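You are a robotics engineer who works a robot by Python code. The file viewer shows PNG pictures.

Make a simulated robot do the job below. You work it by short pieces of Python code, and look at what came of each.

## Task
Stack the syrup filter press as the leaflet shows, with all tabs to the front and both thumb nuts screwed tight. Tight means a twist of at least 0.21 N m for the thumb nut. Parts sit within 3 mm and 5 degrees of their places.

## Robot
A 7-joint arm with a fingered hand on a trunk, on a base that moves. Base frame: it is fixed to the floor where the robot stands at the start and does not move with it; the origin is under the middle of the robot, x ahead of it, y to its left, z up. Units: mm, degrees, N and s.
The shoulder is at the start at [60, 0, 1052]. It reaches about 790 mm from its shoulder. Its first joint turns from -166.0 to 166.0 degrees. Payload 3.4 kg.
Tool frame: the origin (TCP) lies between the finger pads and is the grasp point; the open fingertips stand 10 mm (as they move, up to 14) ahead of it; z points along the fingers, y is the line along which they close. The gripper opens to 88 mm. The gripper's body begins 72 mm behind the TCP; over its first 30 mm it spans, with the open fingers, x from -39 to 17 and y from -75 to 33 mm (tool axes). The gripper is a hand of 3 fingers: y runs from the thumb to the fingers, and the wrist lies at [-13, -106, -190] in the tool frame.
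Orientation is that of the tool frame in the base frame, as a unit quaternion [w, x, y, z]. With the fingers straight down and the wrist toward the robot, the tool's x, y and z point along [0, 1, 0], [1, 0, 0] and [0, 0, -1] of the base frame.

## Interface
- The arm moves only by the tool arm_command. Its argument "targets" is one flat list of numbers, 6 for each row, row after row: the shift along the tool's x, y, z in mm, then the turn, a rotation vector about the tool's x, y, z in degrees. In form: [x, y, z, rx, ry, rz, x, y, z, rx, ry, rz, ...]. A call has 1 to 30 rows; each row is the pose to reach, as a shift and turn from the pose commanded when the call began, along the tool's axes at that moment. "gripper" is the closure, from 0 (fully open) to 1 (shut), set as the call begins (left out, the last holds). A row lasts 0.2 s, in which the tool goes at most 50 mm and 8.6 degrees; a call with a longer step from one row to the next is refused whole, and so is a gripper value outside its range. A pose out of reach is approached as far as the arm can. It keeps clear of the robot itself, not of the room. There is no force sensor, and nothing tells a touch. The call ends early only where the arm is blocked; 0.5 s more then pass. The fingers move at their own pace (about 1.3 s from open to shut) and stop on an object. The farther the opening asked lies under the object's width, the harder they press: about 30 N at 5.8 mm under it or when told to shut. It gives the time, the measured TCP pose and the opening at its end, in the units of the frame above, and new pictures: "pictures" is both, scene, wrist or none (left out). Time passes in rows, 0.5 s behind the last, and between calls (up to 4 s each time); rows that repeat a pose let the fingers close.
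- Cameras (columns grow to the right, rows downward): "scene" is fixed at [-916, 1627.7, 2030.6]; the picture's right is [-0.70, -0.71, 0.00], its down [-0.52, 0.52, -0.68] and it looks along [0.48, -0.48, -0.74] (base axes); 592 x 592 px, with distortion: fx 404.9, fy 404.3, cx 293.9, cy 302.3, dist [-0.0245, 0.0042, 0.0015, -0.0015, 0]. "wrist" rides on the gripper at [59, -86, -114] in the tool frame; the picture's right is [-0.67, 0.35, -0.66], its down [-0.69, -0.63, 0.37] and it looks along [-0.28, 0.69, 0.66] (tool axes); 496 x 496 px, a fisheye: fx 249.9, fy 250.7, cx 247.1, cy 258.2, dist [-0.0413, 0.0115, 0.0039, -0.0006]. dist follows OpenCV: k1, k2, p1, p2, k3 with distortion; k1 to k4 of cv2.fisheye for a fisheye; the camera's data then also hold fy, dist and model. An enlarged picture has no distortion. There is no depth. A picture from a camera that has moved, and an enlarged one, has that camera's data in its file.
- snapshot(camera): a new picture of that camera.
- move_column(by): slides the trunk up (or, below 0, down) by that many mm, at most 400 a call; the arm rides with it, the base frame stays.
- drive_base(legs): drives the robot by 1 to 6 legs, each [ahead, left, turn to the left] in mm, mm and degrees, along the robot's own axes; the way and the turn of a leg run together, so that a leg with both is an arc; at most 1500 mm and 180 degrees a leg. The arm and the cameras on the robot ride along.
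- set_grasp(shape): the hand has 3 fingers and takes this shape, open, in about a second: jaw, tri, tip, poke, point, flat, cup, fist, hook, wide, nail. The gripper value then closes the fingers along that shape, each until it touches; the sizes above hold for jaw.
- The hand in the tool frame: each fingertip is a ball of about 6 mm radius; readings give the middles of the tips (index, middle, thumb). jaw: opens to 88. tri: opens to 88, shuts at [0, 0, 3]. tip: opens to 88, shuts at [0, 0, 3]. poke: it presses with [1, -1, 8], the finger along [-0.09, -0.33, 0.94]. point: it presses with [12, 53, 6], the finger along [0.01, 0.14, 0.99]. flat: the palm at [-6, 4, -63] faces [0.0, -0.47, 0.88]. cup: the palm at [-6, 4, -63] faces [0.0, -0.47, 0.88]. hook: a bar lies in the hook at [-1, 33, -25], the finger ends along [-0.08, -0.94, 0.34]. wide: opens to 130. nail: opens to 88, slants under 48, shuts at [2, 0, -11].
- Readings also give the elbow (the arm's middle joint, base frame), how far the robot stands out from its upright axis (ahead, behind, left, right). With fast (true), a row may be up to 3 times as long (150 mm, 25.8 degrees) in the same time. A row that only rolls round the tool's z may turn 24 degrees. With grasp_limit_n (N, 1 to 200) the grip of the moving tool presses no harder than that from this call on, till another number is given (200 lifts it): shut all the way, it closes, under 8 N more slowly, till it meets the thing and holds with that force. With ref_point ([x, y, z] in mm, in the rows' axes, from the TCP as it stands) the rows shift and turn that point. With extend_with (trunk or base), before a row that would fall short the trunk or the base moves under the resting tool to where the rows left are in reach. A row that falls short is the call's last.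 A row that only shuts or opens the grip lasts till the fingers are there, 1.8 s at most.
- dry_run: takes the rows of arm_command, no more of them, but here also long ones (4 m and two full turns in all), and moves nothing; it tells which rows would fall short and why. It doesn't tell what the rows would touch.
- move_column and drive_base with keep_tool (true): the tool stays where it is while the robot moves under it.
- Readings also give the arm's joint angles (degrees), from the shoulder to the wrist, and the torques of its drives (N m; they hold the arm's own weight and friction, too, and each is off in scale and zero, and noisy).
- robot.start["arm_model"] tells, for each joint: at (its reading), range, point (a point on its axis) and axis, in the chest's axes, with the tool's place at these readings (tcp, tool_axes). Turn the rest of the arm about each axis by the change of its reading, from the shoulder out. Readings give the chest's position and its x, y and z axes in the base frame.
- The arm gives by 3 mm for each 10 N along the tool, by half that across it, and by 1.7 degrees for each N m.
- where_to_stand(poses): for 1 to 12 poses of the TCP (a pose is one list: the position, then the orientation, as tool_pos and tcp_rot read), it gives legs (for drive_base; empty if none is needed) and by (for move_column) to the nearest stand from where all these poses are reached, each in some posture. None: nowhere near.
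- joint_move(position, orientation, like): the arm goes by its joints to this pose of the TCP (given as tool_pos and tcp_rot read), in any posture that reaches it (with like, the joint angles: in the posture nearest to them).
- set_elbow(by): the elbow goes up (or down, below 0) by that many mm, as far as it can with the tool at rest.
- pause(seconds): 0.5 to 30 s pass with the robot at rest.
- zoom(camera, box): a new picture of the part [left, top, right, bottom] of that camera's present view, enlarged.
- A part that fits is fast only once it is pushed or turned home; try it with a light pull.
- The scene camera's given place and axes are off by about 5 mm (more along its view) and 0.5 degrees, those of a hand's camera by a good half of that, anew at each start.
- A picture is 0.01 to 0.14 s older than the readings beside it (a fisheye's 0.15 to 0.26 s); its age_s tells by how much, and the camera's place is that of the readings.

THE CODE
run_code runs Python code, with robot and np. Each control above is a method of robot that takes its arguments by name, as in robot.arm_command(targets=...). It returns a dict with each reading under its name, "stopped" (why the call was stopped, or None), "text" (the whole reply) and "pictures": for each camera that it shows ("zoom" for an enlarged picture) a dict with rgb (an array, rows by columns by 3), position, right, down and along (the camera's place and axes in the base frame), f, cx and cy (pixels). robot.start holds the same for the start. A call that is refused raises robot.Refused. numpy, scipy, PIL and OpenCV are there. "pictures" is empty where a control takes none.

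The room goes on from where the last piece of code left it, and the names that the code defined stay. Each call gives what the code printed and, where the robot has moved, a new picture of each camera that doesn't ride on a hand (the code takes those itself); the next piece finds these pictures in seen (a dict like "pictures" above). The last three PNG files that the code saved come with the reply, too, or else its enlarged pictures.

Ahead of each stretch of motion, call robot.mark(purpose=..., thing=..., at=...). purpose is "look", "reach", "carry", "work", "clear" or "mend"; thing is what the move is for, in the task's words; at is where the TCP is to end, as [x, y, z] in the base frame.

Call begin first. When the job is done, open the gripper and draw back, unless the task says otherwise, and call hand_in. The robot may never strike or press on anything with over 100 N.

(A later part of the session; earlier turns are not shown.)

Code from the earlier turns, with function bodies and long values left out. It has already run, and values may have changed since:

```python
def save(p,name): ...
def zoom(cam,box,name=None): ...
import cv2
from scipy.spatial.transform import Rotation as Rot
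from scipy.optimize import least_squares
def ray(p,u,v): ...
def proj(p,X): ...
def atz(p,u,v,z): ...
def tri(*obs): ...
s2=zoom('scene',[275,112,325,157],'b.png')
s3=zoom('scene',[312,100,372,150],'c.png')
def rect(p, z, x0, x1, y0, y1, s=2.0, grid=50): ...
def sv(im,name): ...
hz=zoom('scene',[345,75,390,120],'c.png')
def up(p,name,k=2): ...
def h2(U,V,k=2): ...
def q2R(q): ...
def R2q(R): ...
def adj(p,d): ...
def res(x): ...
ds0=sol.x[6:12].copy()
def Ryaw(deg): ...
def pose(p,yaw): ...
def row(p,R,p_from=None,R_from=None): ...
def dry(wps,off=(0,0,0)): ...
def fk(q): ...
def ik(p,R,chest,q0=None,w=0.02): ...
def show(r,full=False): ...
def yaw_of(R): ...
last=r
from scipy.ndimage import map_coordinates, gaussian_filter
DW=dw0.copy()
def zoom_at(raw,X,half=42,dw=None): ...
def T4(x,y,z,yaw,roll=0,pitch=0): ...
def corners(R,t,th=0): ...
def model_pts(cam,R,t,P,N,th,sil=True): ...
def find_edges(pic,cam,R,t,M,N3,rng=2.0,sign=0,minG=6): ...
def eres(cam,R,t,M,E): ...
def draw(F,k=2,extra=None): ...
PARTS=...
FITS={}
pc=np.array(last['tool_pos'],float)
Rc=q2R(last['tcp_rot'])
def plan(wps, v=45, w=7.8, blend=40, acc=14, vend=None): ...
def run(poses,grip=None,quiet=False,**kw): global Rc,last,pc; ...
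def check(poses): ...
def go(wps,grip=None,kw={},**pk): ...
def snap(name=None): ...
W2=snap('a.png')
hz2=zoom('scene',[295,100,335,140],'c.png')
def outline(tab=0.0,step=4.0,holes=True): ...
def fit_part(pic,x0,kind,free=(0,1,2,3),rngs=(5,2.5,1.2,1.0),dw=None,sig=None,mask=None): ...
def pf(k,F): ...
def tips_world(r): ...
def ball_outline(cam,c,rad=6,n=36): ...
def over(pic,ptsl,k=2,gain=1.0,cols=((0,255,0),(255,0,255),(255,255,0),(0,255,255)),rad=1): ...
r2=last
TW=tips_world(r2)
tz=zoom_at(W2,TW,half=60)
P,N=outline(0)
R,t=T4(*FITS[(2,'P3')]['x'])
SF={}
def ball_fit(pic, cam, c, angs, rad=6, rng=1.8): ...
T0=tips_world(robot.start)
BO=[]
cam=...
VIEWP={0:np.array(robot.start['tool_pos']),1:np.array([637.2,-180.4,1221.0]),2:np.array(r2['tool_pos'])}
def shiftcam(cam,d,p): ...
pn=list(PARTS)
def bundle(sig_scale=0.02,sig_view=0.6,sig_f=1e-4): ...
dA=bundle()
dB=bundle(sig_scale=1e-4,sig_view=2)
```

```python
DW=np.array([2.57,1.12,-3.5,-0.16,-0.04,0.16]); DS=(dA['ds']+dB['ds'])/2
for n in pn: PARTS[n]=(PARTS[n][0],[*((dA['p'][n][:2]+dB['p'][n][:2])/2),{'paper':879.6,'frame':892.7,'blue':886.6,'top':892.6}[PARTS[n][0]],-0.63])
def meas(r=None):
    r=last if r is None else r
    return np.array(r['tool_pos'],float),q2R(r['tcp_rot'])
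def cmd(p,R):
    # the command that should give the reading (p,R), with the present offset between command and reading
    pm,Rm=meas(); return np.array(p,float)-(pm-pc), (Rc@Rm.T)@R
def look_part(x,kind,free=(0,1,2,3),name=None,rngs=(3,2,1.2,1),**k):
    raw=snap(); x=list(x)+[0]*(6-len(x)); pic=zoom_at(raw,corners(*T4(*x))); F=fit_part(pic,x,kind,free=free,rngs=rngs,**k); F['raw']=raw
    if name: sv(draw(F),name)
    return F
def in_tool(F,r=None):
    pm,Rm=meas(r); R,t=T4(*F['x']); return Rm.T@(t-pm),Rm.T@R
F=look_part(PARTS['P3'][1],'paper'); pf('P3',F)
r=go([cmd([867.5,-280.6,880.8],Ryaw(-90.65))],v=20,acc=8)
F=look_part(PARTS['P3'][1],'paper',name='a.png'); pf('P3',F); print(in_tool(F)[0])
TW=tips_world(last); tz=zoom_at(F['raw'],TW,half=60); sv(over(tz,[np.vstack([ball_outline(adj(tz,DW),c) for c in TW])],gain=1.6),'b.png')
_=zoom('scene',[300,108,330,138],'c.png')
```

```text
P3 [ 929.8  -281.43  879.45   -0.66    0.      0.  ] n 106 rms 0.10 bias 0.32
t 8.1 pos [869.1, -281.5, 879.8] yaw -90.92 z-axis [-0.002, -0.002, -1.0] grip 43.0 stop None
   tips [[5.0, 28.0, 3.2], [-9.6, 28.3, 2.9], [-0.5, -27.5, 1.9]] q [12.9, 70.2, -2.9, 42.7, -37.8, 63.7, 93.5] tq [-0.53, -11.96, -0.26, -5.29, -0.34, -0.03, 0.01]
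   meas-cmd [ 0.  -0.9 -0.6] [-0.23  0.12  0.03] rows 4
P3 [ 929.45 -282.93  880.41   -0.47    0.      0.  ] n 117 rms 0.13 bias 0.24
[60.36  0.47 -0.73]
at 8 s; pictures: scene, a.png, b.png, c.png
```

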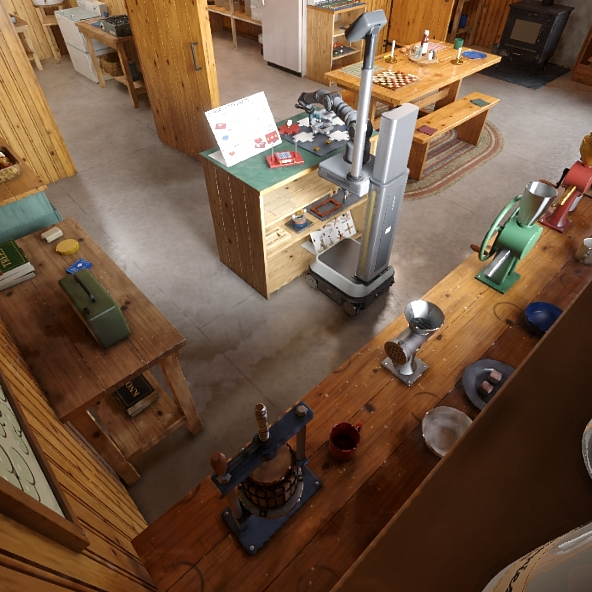

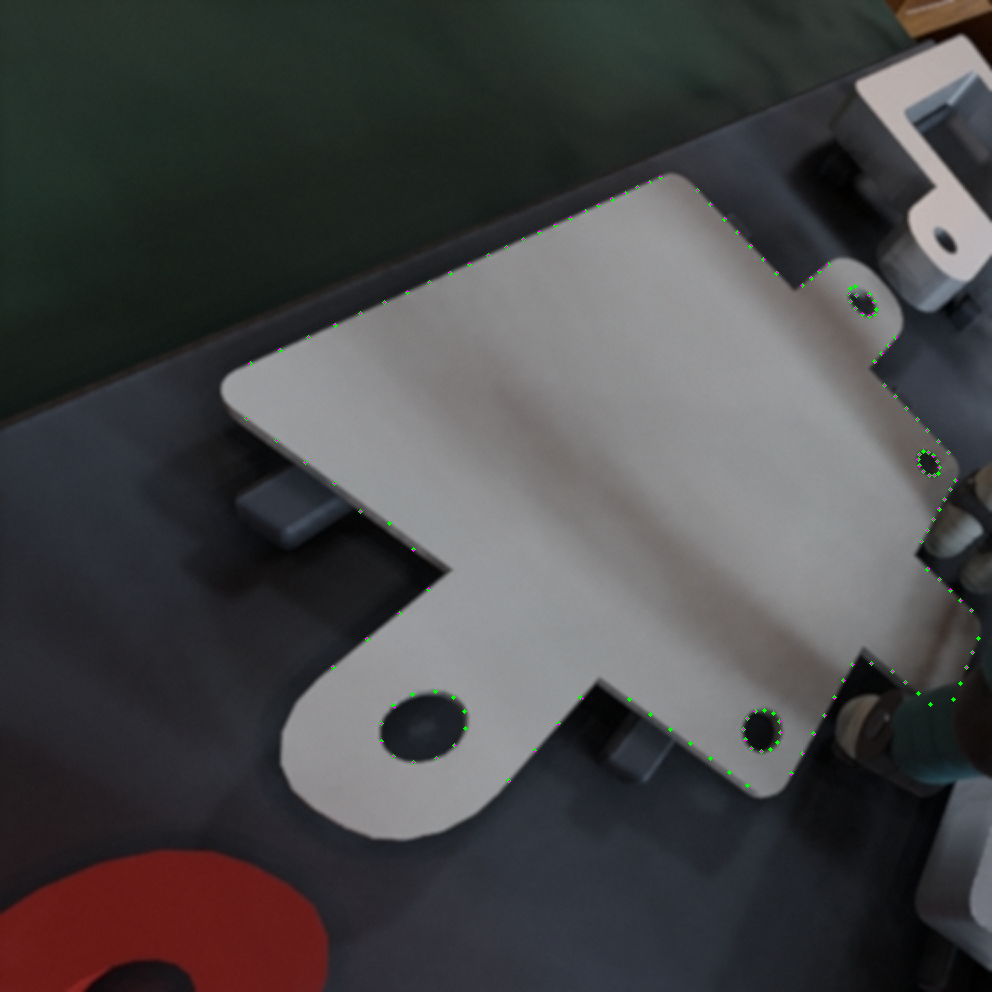

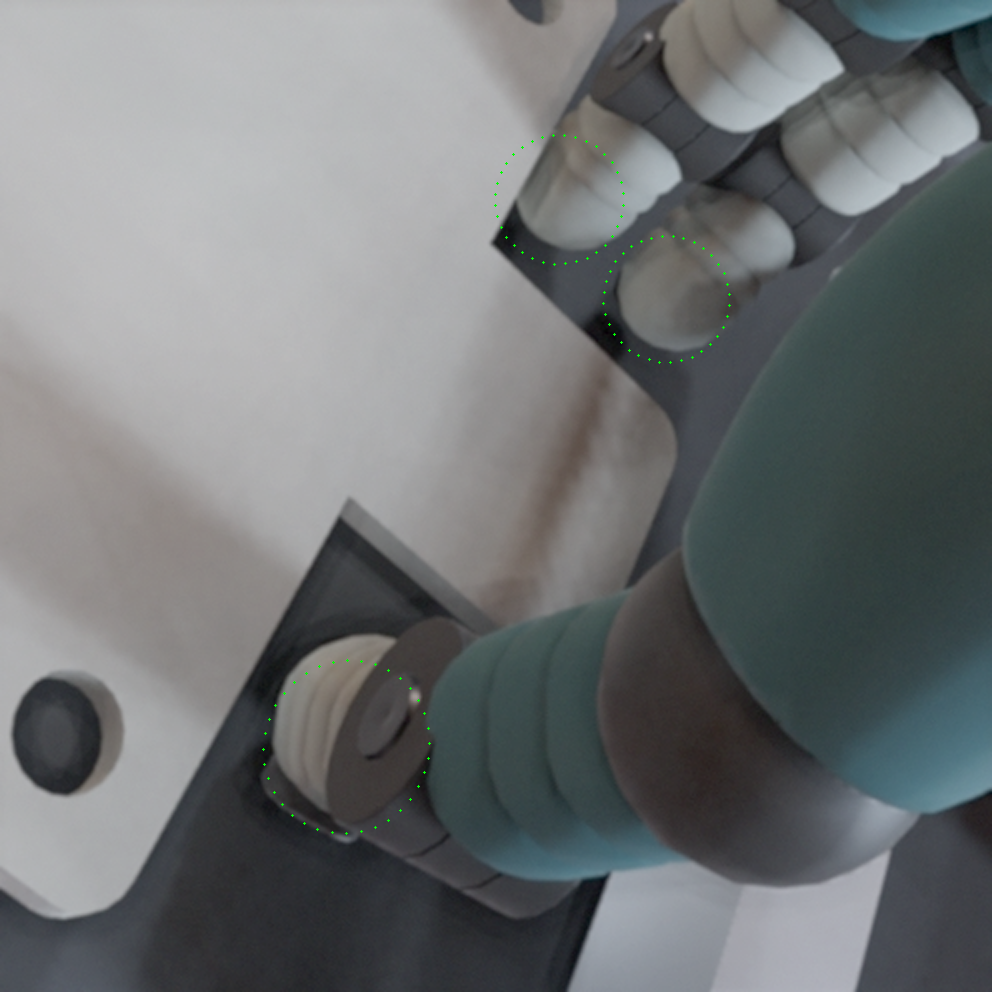

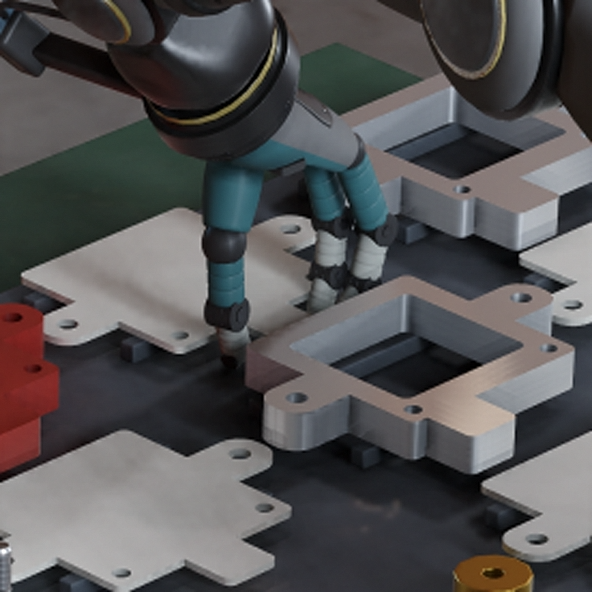

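```python
pm2,Rm2=meas(r2); c2=adj(W2,DW)
HE_t=Rm2.T@(c2['position']-pm2); HE_R=Rm2.T@np.stack([c2['right'],c2['down'],c2['along']],1); print(HE_t,HE_R.T)
def place(pic,p,R):
    q=dict(pic); q['position']=np.array(p,float)+R@HE_t; q['right'],q['down'],q['along']=(R@HE_R).T; return q
Z6=np.zeros(6); DW_old=DW.copy(); DW=Z6
def snap(name=None):
    p=place(robot.snapshot(camera='wrist')['pictures']['wrist'],pc,Rc)
    if name: up(p,name)
    return p
def zoom_at(raw,X,half=42):
    uv=proj(raw,X); c=(uv.max(0)+uv.min(0))/2; h=max(half,(uv.max(0)-uv.min(0)).max()/2+4)
    b=[int(np.clip(round(v),0,496)) for v in [c[0]-h,c[1]-h,c[0]+h,c[1]+h]]
    z=dict(robot.zoom(camera='wrist',box=b)['pictures']['zoom'])
    for k in ('position','right','down','along'): z[k]=raw[k]
    return z
def tips_cmd(): return np.array([pc+Rc@np.array(t) for t in last['fingertips']])
def in_tool(F):
    R,t=T4(*F['x']); return Rc.T@(t-pc),Rc.T@R
F=look_part(PARTS['P3'][1],'paper'); pf('P3',F); print('in tool',in_tool(F)[0],'pc',pc,yaw_of(Rc))
F6=fit_part(F['pic'],F['x'],'paper',free=range(6),rngs=(1.5,1.2,1)); pf('6dof',F6)
F2_=fit_part(place(FITS[(2,'P3')]['pic'],[870.5,-282.7,915],Ryaw(-90.75)),PARTS['P3'][1],'paper',free=range(6),rngs=(3,2,1.2,1)); pf('view2 by command',F2_)
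TW=tips_cmd(); tz=zoom_at(F['raw'],TW,half=60); sv(over(tz,[np.vstack([ball_outline(tz,c,5.75) for c in TW])],gain=1.6),'b.png')
```

```text
[  58.43  -88.1  -116.16] [[-0.67  0.35 -0.65]
 [-0.68 -0.63  0.36]
 [-0.29  0.69  0.66]]
P3 [ 930.05 -281.09  879.02   -0.63    0.      0.  ] n 116 rms 0.17 bias 0.26
in tool [60.95 -0.51  1.38] pc [ 869.1 -280.6  880.4] -90.94163705008516
6dof [ 929.96 -281.09  879.28   -0.58    0.37   -0.17] n 118 rms 0.11 bias 0.24
view2 by command [ 931.43 -281.72  879.09   -0.92    0.15   -0.13] n 106 rms 0.10 bias 0.34
at 8 s; pictures: b.png
```

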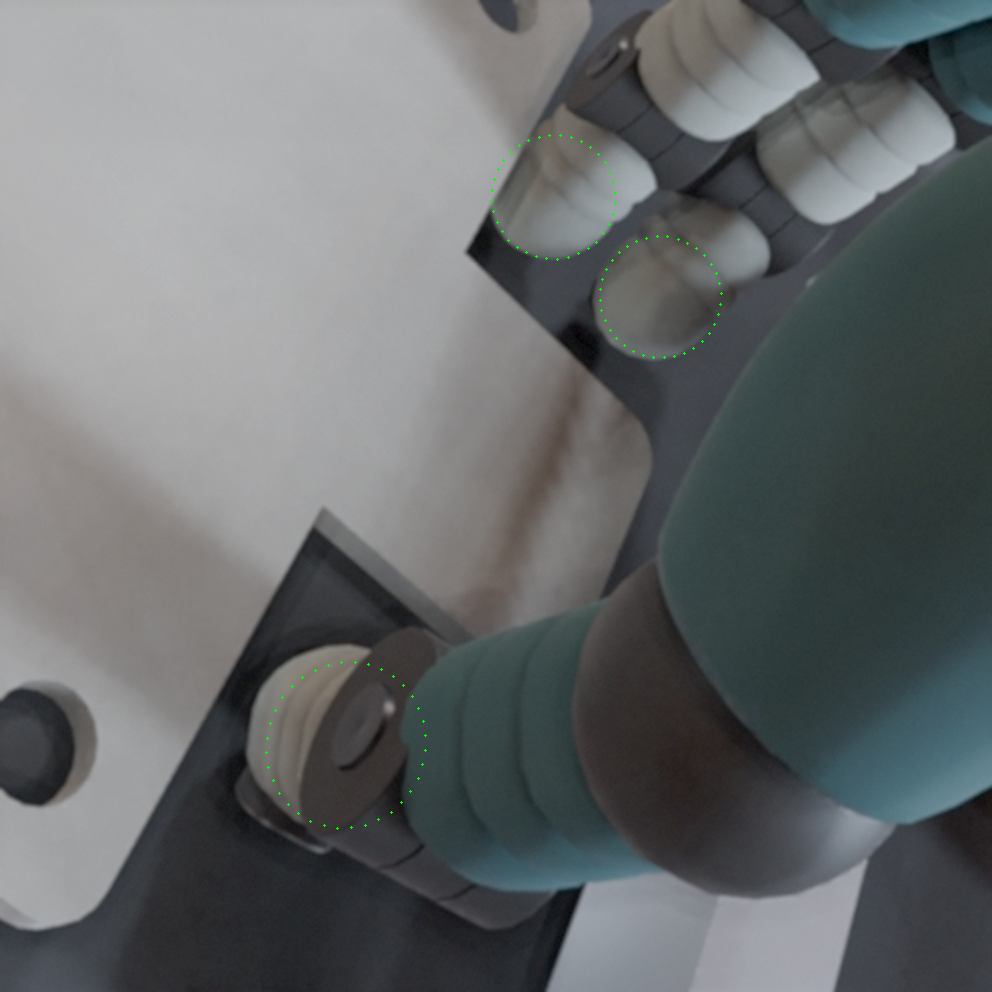

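```python
p=pc+Rc@np.array([-1.2,-0.7,0])
r=run([(p,Rc)]*2,grip=1.0,grasp_limit_n=15)
r=run([(p,Rc)]) if r['grip_width']>30 else r
F=look_part(PARTS['P3'][1],'paper',free=range(6)); pf('P3',F); print('in tool',in_tool(F)[0])
TW=tips_cmd(); tz=zoom_at(F['raw'],TW,half=60); sv(over(tz,[np.vstack([ball_outline(tz,c,5.75) for c in TW])],gain=1.6),'b.png')
```

```text
t 9.0 pos [868.7, -280.0, 879.6] yaw -90.92 z-axis [0.0, -0.0, -1.0] grip 25.5 stop None
   tips [[5.2, 17.6, 4.4], [-8.4, 17.9, 2.7], [-0.3, -20.2, 2.5]] q [12.8, 69.8, -2.9, 43.5, -37.9, 63.4, 93.8] tq [0.25, -11.58, -0.24, -5.17, -0.33, 0.07, -0.05]
   meas-cmd [ 0.79 -0.12 -0.8 ] [-0.11  0.    0.02] rows 2
P3 [ 929.05 -281.55  880.14   -0.65    0.3    -0.09] n 117 rms 0.11 bias 0.22
in tool [61.16  0.67  0.26]
at 9 s; pictures: scene, b.png
```

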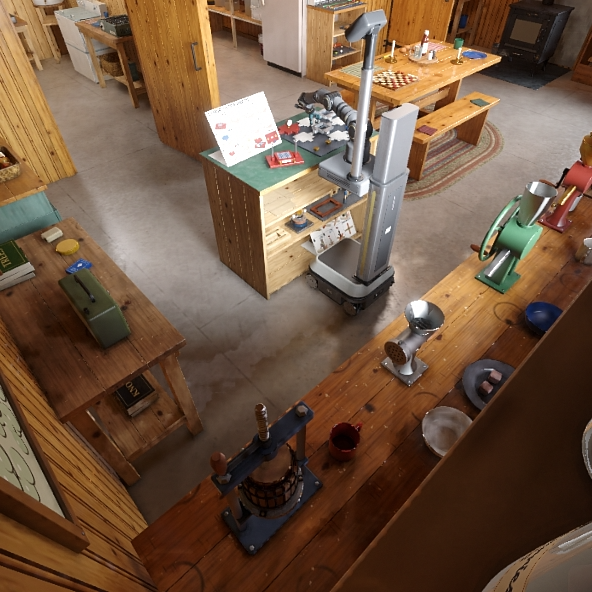

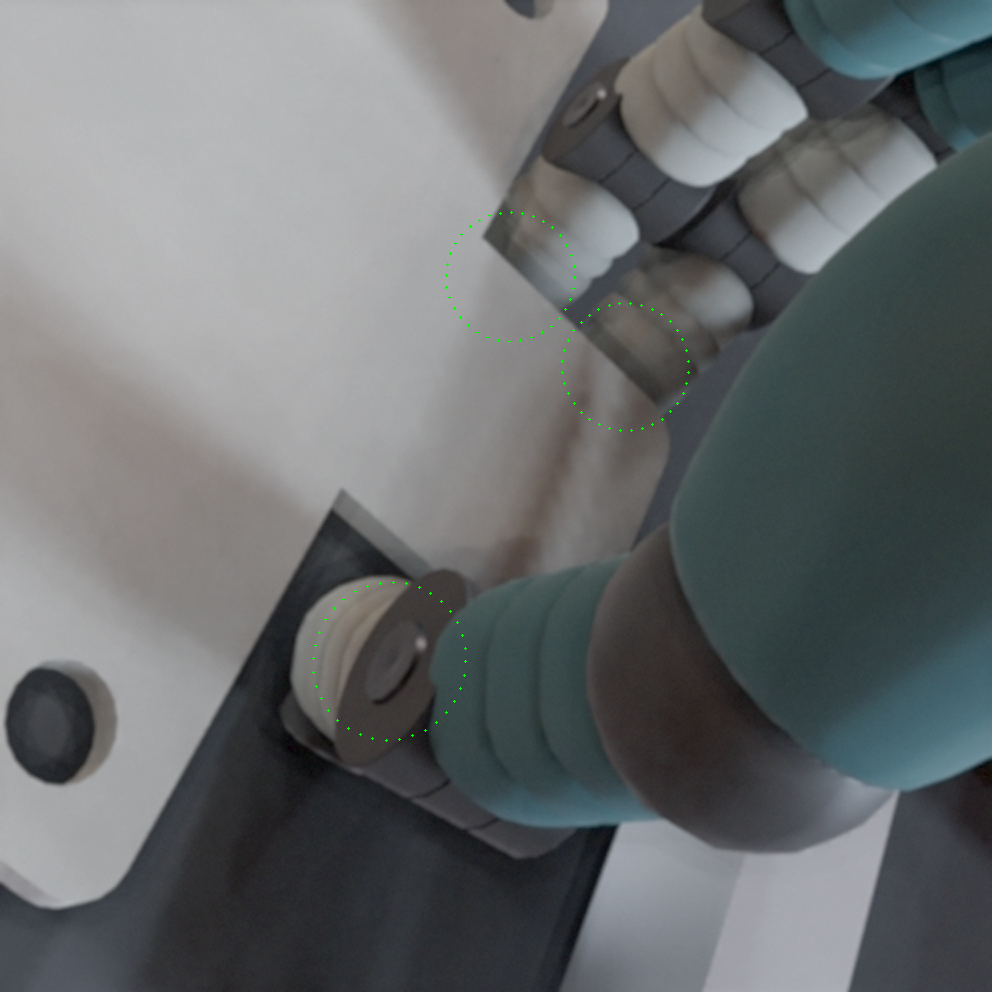

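```python
def held_pose(hold):
    t=pc+Rc@hold[0]; R=Rc@hold[1]; y,p,r=Rot.from_matrix(R).as_euler('ZYX',degrees=True); return [*t,y,r,p]
hold=in_tool(F)
robot.mark(purpose='carry',thing='first filter paper',at=[632,186,900])
r=go([(pc+[0,0,45],Rc)],v=20,acc=6)
F=look_part(held_pose(hold),'paper',free=range(6),name='a.png',rngs=(5,3,2,1.2,1)); pf('P3',F); hold=in_tool(F); print('in tool',hold[0])
_=zoom('scene',[300,103,335,138],'c.png')
```

```text
t 10.7 pos [868.4, -279.7, 925.4] yaw -90.92 z-axis [-0.002, -0.002, -1.0] grip 5.2 stop None
   tips [[3.9, 4.0, 2.0], [-8.1, 2.9, 1.5], [0.2, -2.0, -1.2]] q [12.8, 64.8, -2.8, 43.9, -36.8, 66.9, 90.7] tq [0.0, -12.23, -0.16, -5.66, -0.37, -0.05, -0.03]
   meas-cmd [ 0.49  0.18 -0.  ] [-0.23  0.12  0.03] rows 5
P3 [ 927.77 -274.96  938.66    6.17  -44.82    0.43] n 13 rms 0.22 bias -0.11
in tool [ 59.77  -5.93 -13.25]
at 11 s; pictures: scene, a.png, c.png
```

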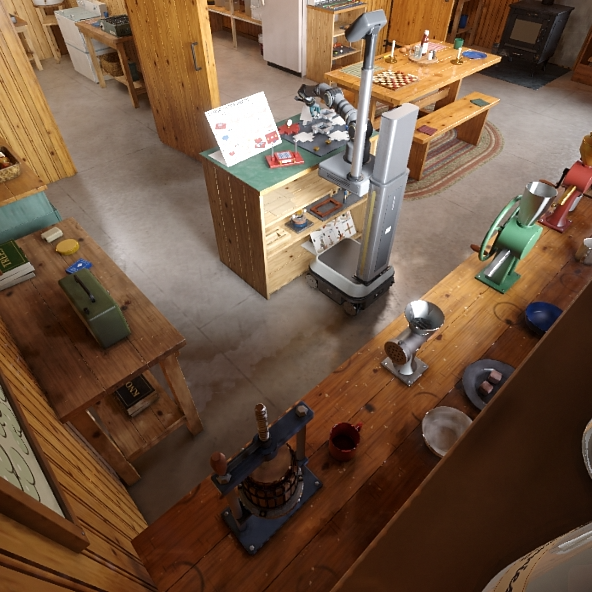

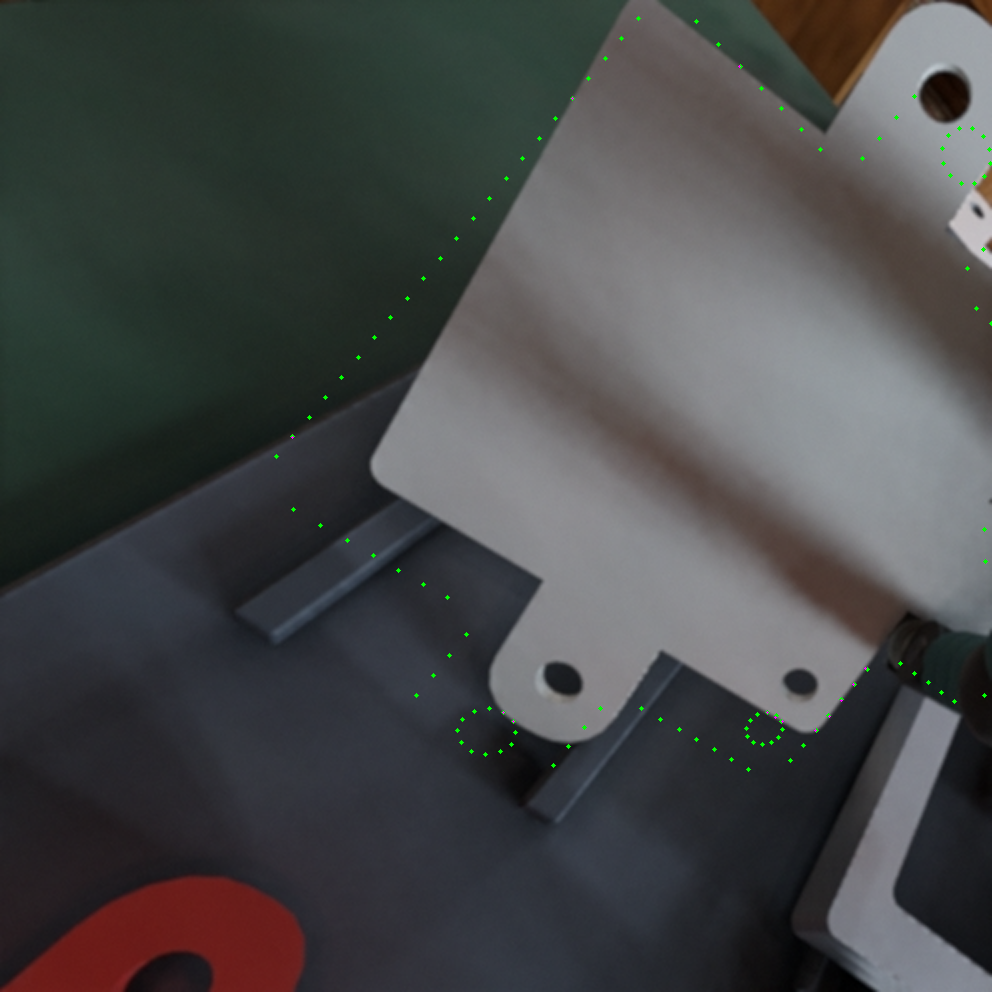

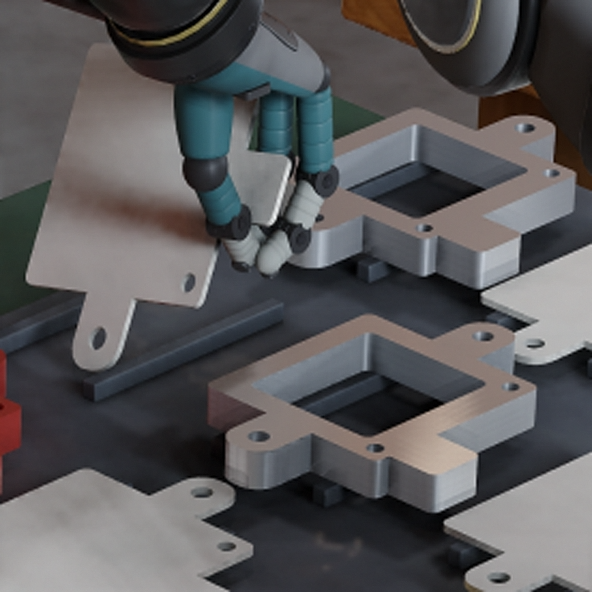

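```python
pic=F['pic']
Mo=np.array([[0,68,0],[0,-68,0],[-41,41,0],[13,50,0],[13,-50,0],[-13,50,0]],float); U=np.array([h2(560,679),h2(944,94),h2(801,684),h2(542,580),h2(826,133),h2(661,651)])
def f(x):
    R,t=T4(*x); return (proj(pic,(R@Mo.T).T+t)-U).ravel()
s=least_squares(f,[928,-281,945,0,-60,0]); print(s.x,s.fun)
F=look_part(s.x,'paper',free=range(6),name='a.png',rngs=(2,1.5,1.2,1)); pf('P3',F); hold=in_tool(F); print('in tool',hold[0]); print(hold[1])
R,t=T4(*F['x']); 
for nm,m in [('earL',[0,81,-3]),('earR',[0,-81,0]),('tabL',[-63,14,0]),('tabR',[-63,-14,0]),('backL',[50,50,-3])]: print(nm,R@np.array(m)+t,Rc.T@(R@np.array(m)+t-pc))
TW=tips_cmd(); tz=zoom_at(F['raw'],TW,half=80); sv(over(tz,[np.vstack([ball_outline(tz,c,5.75) for c in TW])],gain=1.6),'b.png')
zz=zoom('scene',[303,105,325,127]); up(zz,'c.png')
```

```text
[ 930.6  -284.02  936.83    3.3   -52.51   10.74] [-0.39  1.5   0.62 -0.48 -0.56 -0.15  0.89  0.08 -0.44  0.55 -0.21 -1.52]
P3 [ 930.59 -284.16  936.66    2.71  -52.47   11.2 ] n 90 rms 0.09 bias 0.40
in tool [ 62.74   3.22 -11.26]
[[ 0.98 -0.19  0.07]
 [-0.06 -0.6  -0.8 ]
 [ 0.19  0.78 -0.6 ]]
earL [ 915.55 -237.85  871.85] [ 46.94 -42.7   53.63]
earR [ 945.39 -332.85  999.67] [ 78.34  51.55 -74.37]
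tabL [ 866.3  -278.66  938.  ] [ -1.63  -1.21 -12.6 ]
tabR [ 871.42 -295.5   959.78] [  3.76  15.49 -34.41]
backL [ 970.21 -254.16  886.26] [101.86 -27.31  39.2 ]
at 11 s; pictures: a.png, b.png, c.png
```

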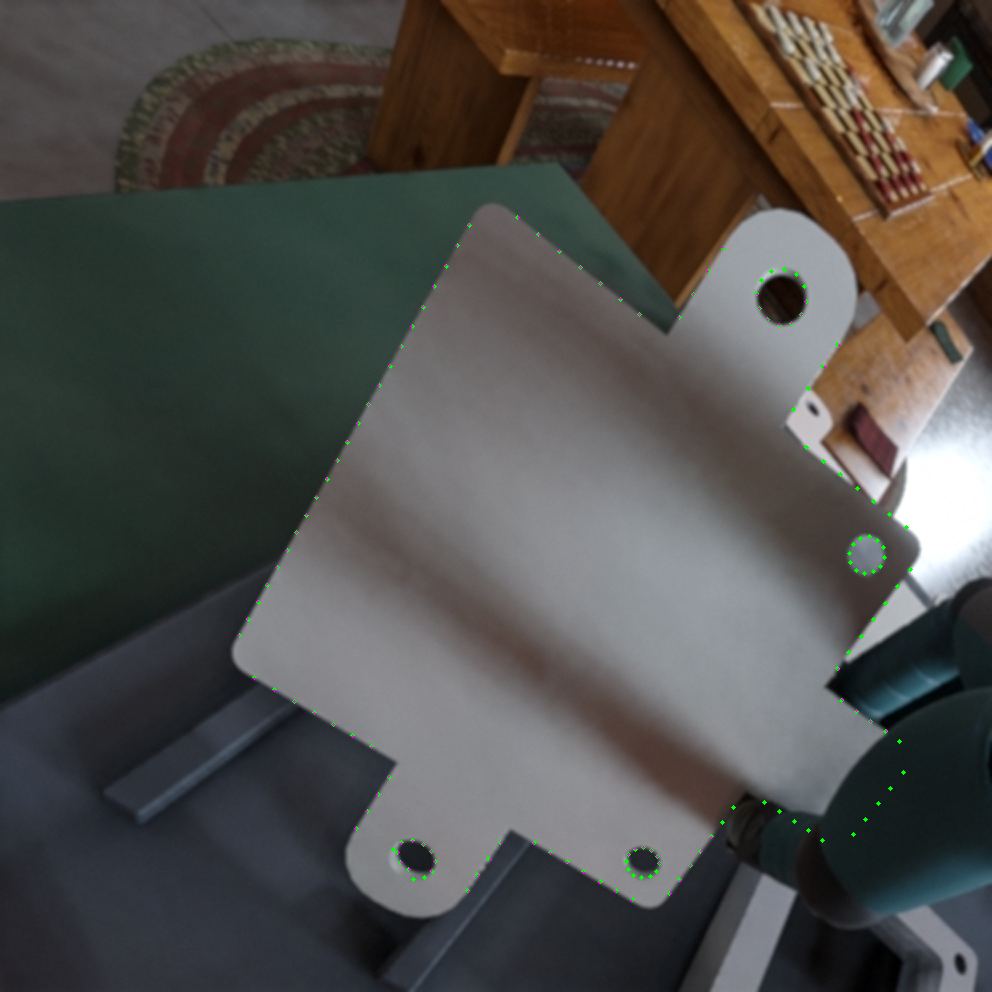

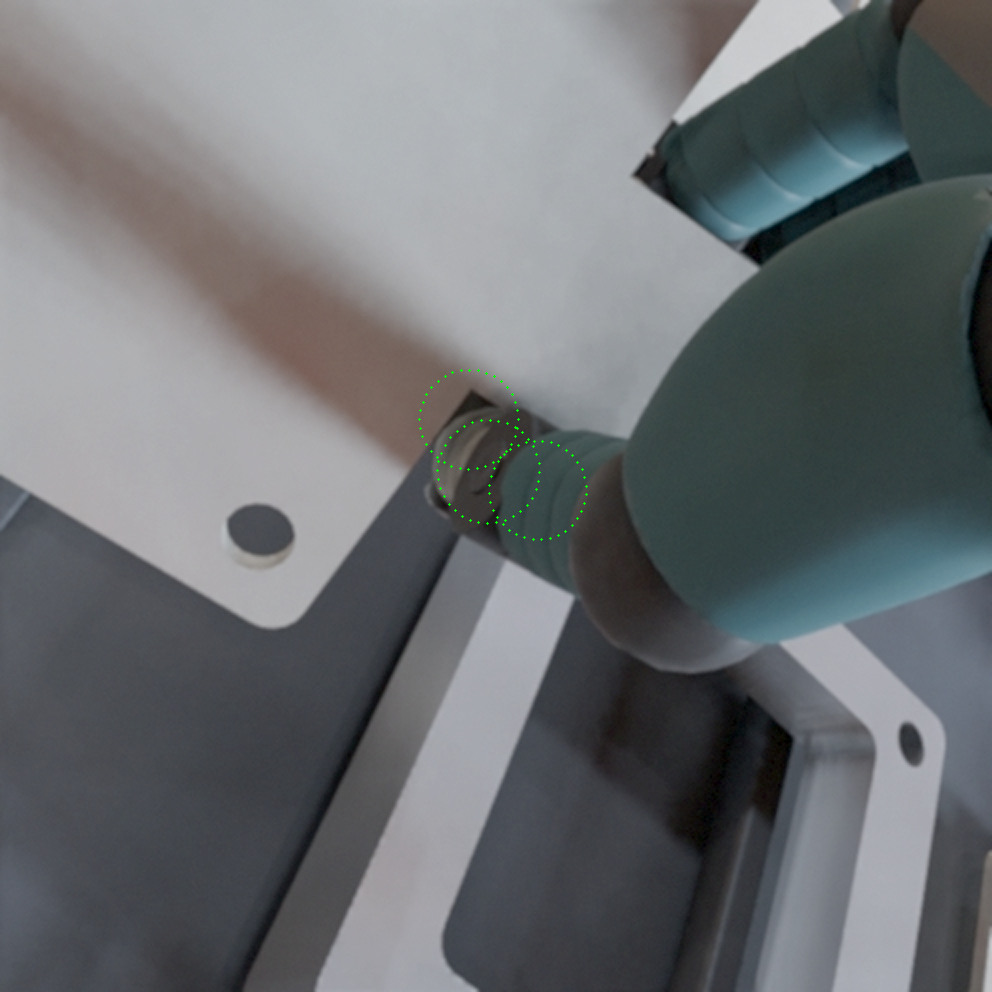

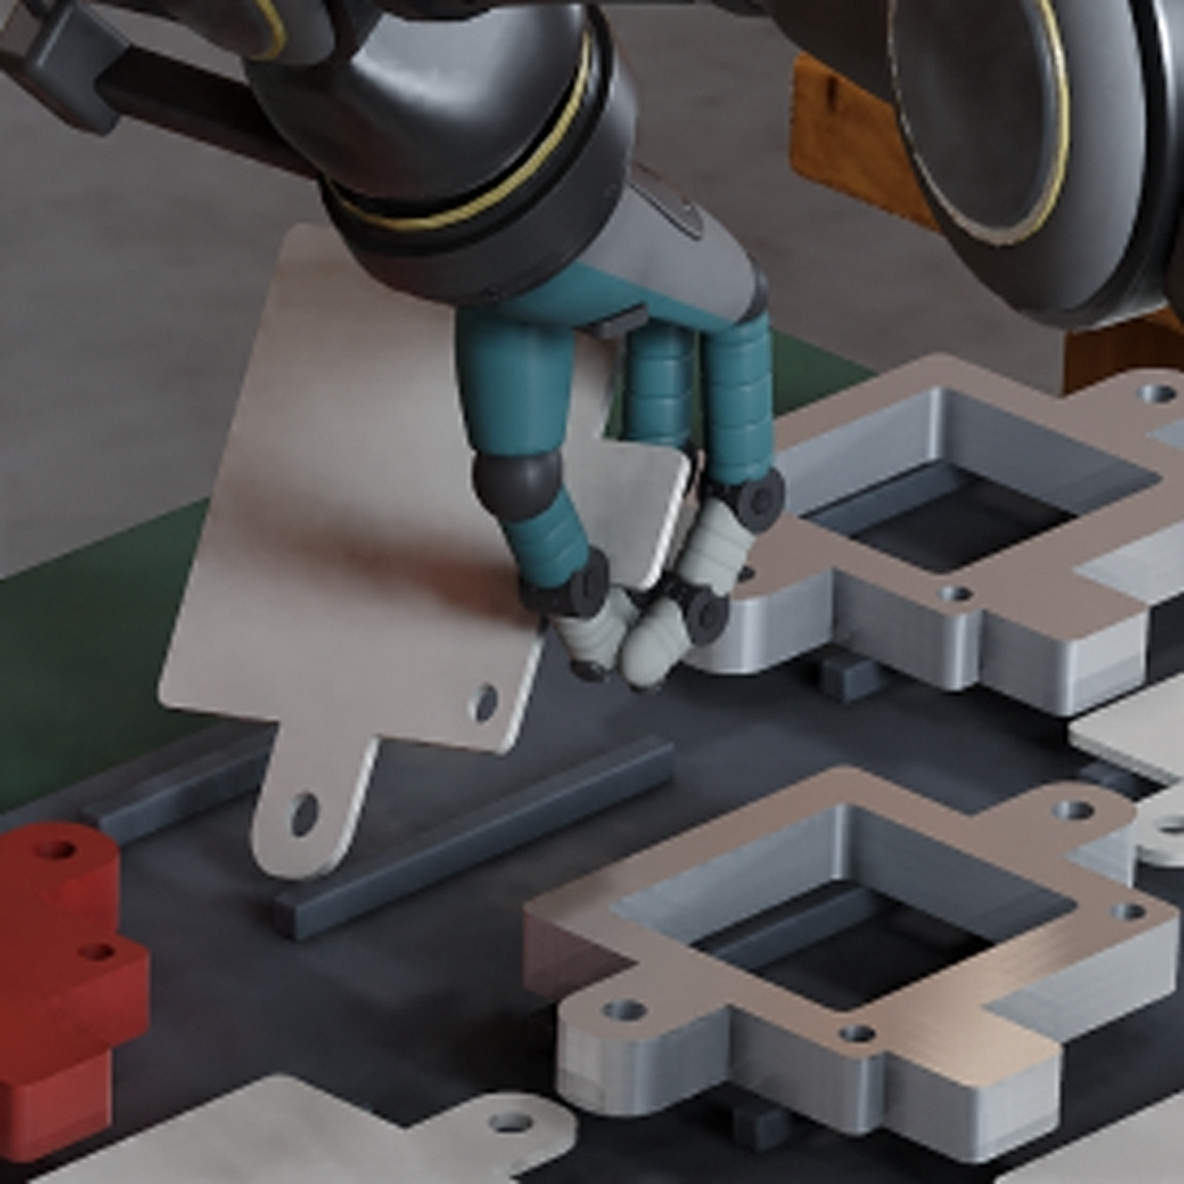

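```python
def tool_for(x,hold):
    R,t=T4(*x); Rt=R@hold[1].T; return t-Rt@hold[0],Rt
def dhold(a,b): return b[0]-a[0],np.degrees(Rot.from_matrix(a[1].T@b[1]).as_rotvec())
x=F['x'].copy(); x[4]+=12; x[2]-=4; x[1]+=4
tgt=tool_for(x,hold); print(tgt[0])
robot.mark(purpose='mend',thing='first filter paper',at=[float(v) for v in tgt[0]])
r=go([tgt],v=15,w=3,acc=5)
F=look_part(held_pose(hold),'paper',free=range(6),name='a.png',rngs=(5,3,2,1.2,1)); pf('P3',F); h1=in_tool(F); print('change in hand',dhold(hold,h1))
zz=zoom('scene',[298,103,328,133],'c.png')
```

```text
[ 868.08 -271.21  923.37]
t 12.6 pos [868.3, -270.6, 923.9] yaw -93.45 z-axis [-0.006, 0.2052, -0.9787] grip 1.6 stop None
   tips [[6.5, 2.2, 2.0], [-8.9, 2.0, 0.7], [0.5, -0.6, -0.9]] q [17.9, 70.3, 3.3, 31.0, -28.8, 75.2, 82.5] tq [0.03, -12.34, 0.41, -6.27, -0.28, 0.02, -0.04]
   meas-cmd [0.22 0.61 0.53] [-0.04  0.04 -0.06] rows 7
P3 [ 931.23 -282.15  934.99    0.43  -53.63   10.93] n 93 rms 0.11 bias 0.28
change in hand (array([ 0.7 ,  1.43, -2.69]), array([-12.72,   1.46,  -1.73]))
at 13 s; pictures: scene, a.png, c.png
```

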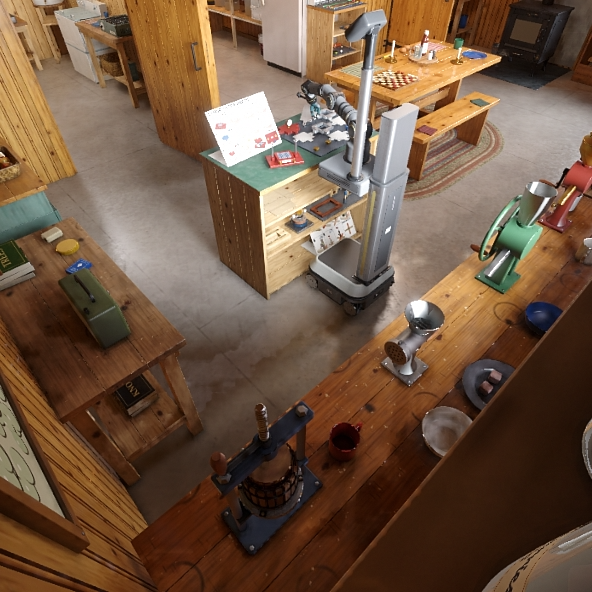

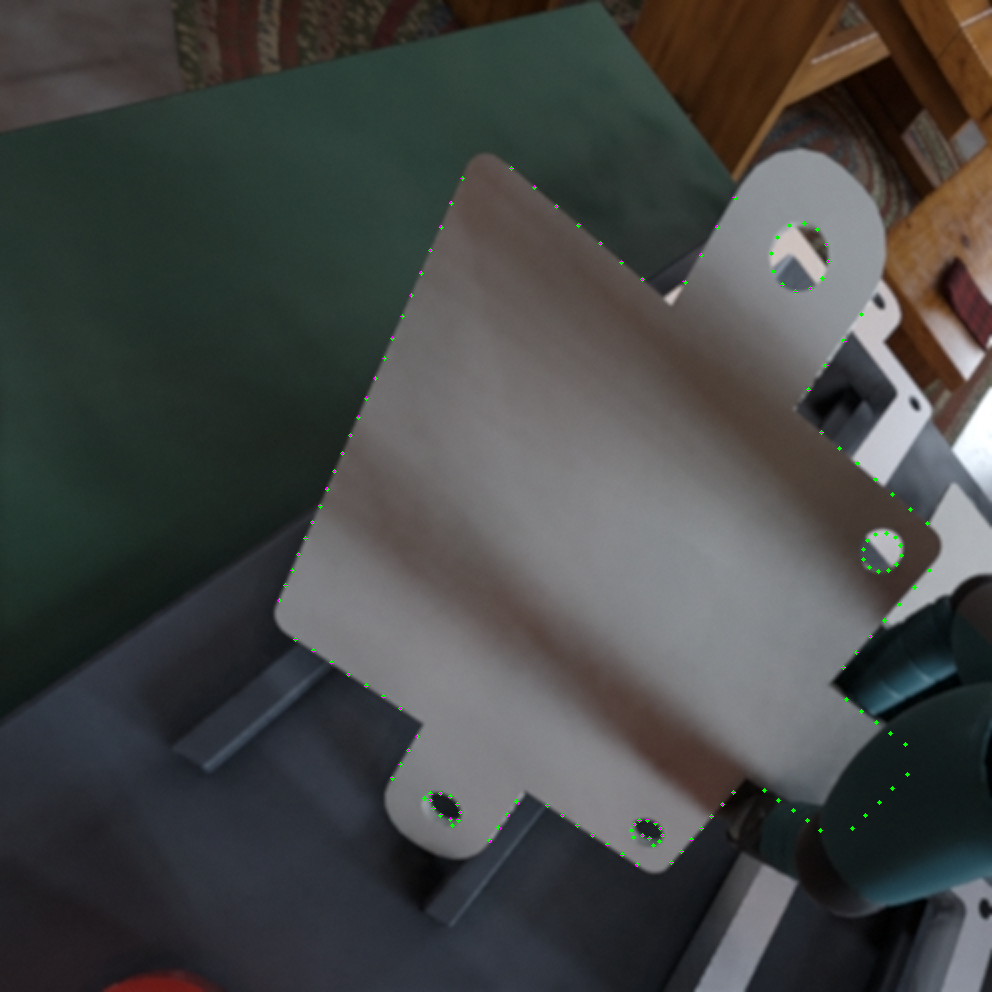

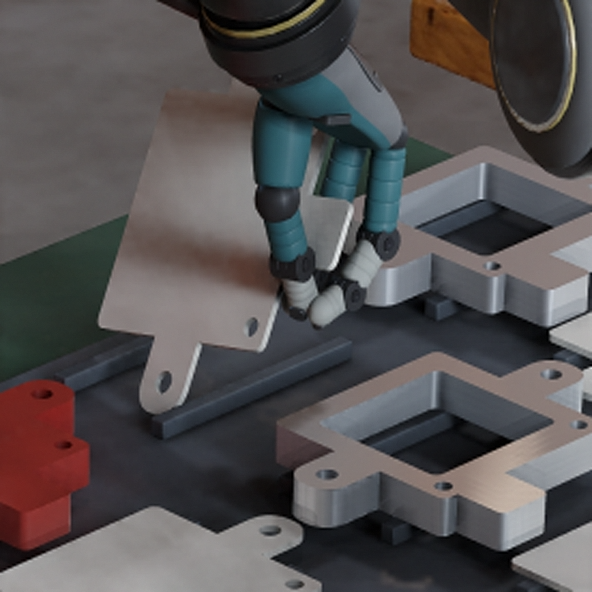

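```python
def pp(F):
    R,t=T4(*F['x'])
    for nm,m in [('earL',[0,81,-3]),('earR',[0,-81,-3]),('tab',[-63,0,-1.5]),('backL',[42,50,-3])]: X=R@np.array(m)+t; print('   ',nm,X,'tool',Rc.T@(X-pc))
pp(F)
R,t=T4(*F['x']); foot=R@np.array([0,81,-3])+t
R1,_=T4(0,0,0,4,-38,11); tabc=foot+R1@np.array([-63,-81,1.5]); print(tabc)
tg=tabc+np.array([-2,4,-22]); print(tg)
robot.mark(purpose='mend',thing='first filter paper',at=[float(v) for v in tg])
r=go([(tg,Ryaw(-88))],grip=0.96,v=8,w=2.5,acc=4,kw=dict(grasp_limit_n=5))
x=[*(foot-R1@np.array([0,81,-3])),4,-38,11]
F=look_part(x,'paper',free=range(6),name='a.png',rngs=(8,5,3,2,1.2,1)); pf('P3',F); pp(F)
zz=zoom('scene',[298,103,328,133],'c.png')
```

```text
earL [ 918.18 -236.63  869.2 ] tool [ 49.02 -25.57  59.86]
    earR [ 943.63 -332.51  997.28] tool [ 77.56  40.36 -85.34]
    tab [ 869.21 -283.82  946.06] tool [  1.44   7.6  -24.8 ]
    backL [ 964.29 -254.67  885.74] tool [ 95.77 -14.    39.71]
[ 870.59 -303.01  931.34]
[ 868.59 -299.01  909.34]
t 14.3 pos [867.8, -298.5, 908.5] yaw -88.05 z-axis [-0.0001, 0.004, -1.0] grip 4.9 stop None
   tips [[5.2, 8.3, 2.9], [-8.7, 7.7, 3.3], [-1.6, -8.2, 2.1]] q [14.8, 65.9, -3.2, 44.7, -36.5, 62.2, 87.6] tq [-0.72, -12.29, -0.32, -5.7, -0.4, -0.11, 0.01]
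   meas-cmd [-0.79  0.51 -0.84] [ 0.23  0.   -0.05] rows 7
P3 [ 931.37 -303.71  917.51   -0.59  -36.9    13.55] n 83 rms 0.10 bias 0.16
    earL [ 920.07 -240.61  867.9 ] tool [ 53.48 -56.57  41.44]
    earR [ 941.52 -370.39  962.46] tool [ 70.39  73.88 -53.12]
    tab [ 869.84 -303.98  931.1 ] tool [  1.07   5.   -21.77]
    backL [ 965.   -265.87  876.16] tool [ 97.51 -29.76  33.18]
at 14 s; pictures: scene, a.png, c.png
```

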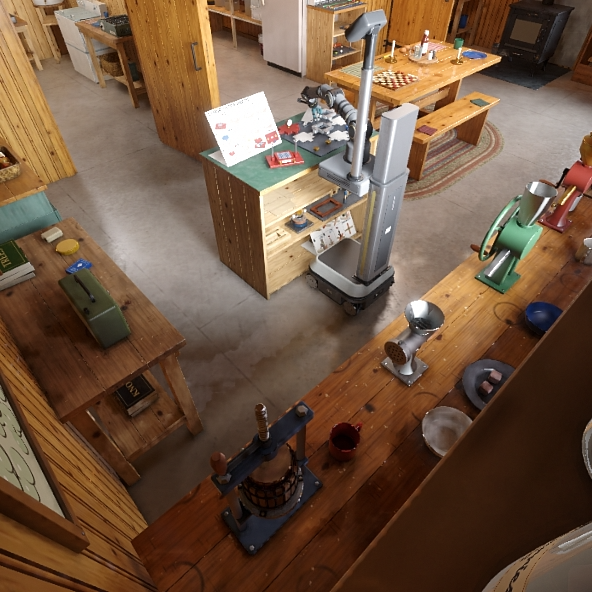

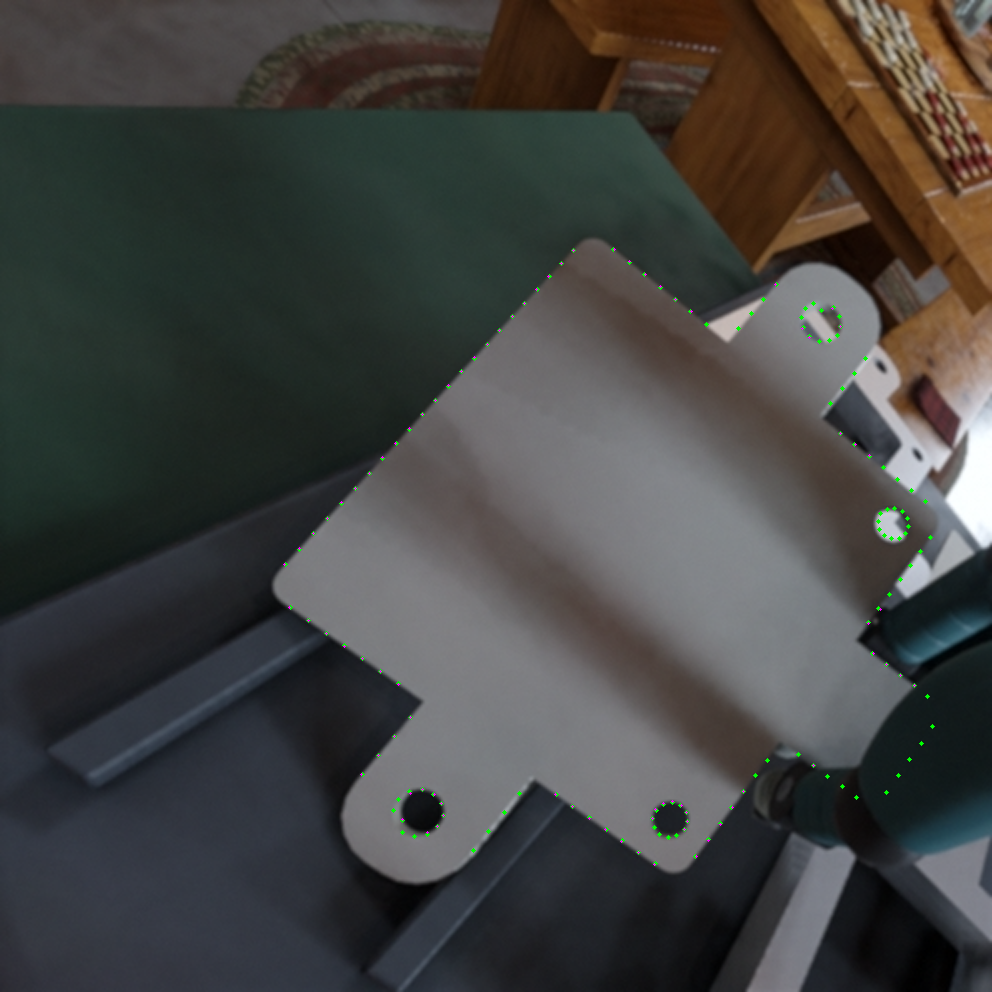

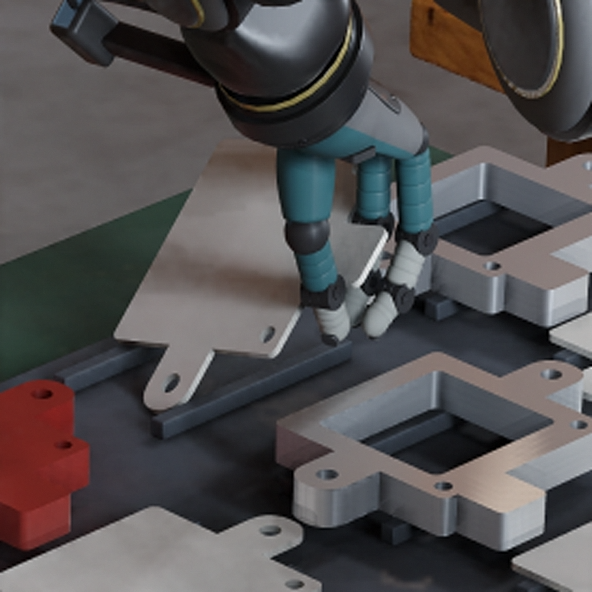

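```python
def predict(F,tabc,roll,pitch,yaw):
    R1,_=T4(0,0,0,yaw,roll,pitch); return [*(np.array(tabc)-R1@np.array([-63,0,-1.5])),yaw,roll,pitch]
tg=pc+np.array([0,6,-17])
robot.mark(purpose='mend',thing='first filter paper',at=[float(v) for v in tg])
r=go([(tg,Ryaw(-88))],grip=0.89,v=6,w=2.5,acc=4)
def best_fit(cands,kind,**k):
    raw=snap(); pic=zoom_at(raw,np.vstack([corners(*T4(*c)) for c in cands])); Fs=[]
    for c in cands:
        try: Fs.append(fit_part(pic,c,kind,free=range(6),rngs=(8,5,3,2,1.2,1),**k))
        except Exception as e: pass
    F=max(Fs,key=lambda F:F['n']-100*F['rms']); F['raw']=raw; return F
F=best_fit([predict(F,tg+[1,-4,h],ro,pi,ya) for h in (14,22) for ro,pi in ((-30,10),(-22,5)) for ya in (-1,-9)],'paper'); pf('P3',F); pp(F); sv(draw(F),'a.png')
zz=zoom('scene',[298,103,328,133],'c.png')
```

```text
t 15.5 pos [868.2, -291.7, 893.9] yaw -88.05 z-axis [0.0019, 0.004, -1.0] grip 11.1 stop None
   tips [[4.3, 11.1, 3.3], [-9.6, 11.4, 3.5], [0.0, -10.6, 1.9]] q [13.9, 66.9, -3.8, 46.1, -36.8, 60.6, 89.7] tq [-0.19, -11.59, -0.04, -6.21, -0.32, 0.07, -0.07]
   meas-cmd [-0.39  1.31  1.56] [ 0.23 -0.11 -0.05] rows 4
P3 [ 934.87 -305.15  905.13  -13.43  -15.72   20.47] n 35 rms 0.17 bias 0.29
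    earL [ 944.34 -228.09  881.86] tool [ 77.97 -62.24  10.48]
    earR [ 923.06 -383.32  922.99] tool [ 51.28  92.16 -30.65]
    tab [ 876.87 -291.72  925.81] tool [  8.32  -1.   -33.47]
    backL [ 978.54 -266.93  875.05] tool [110.79 -22.23  17.29]
at 15 s; pictures: scene, a.png, c.png
```

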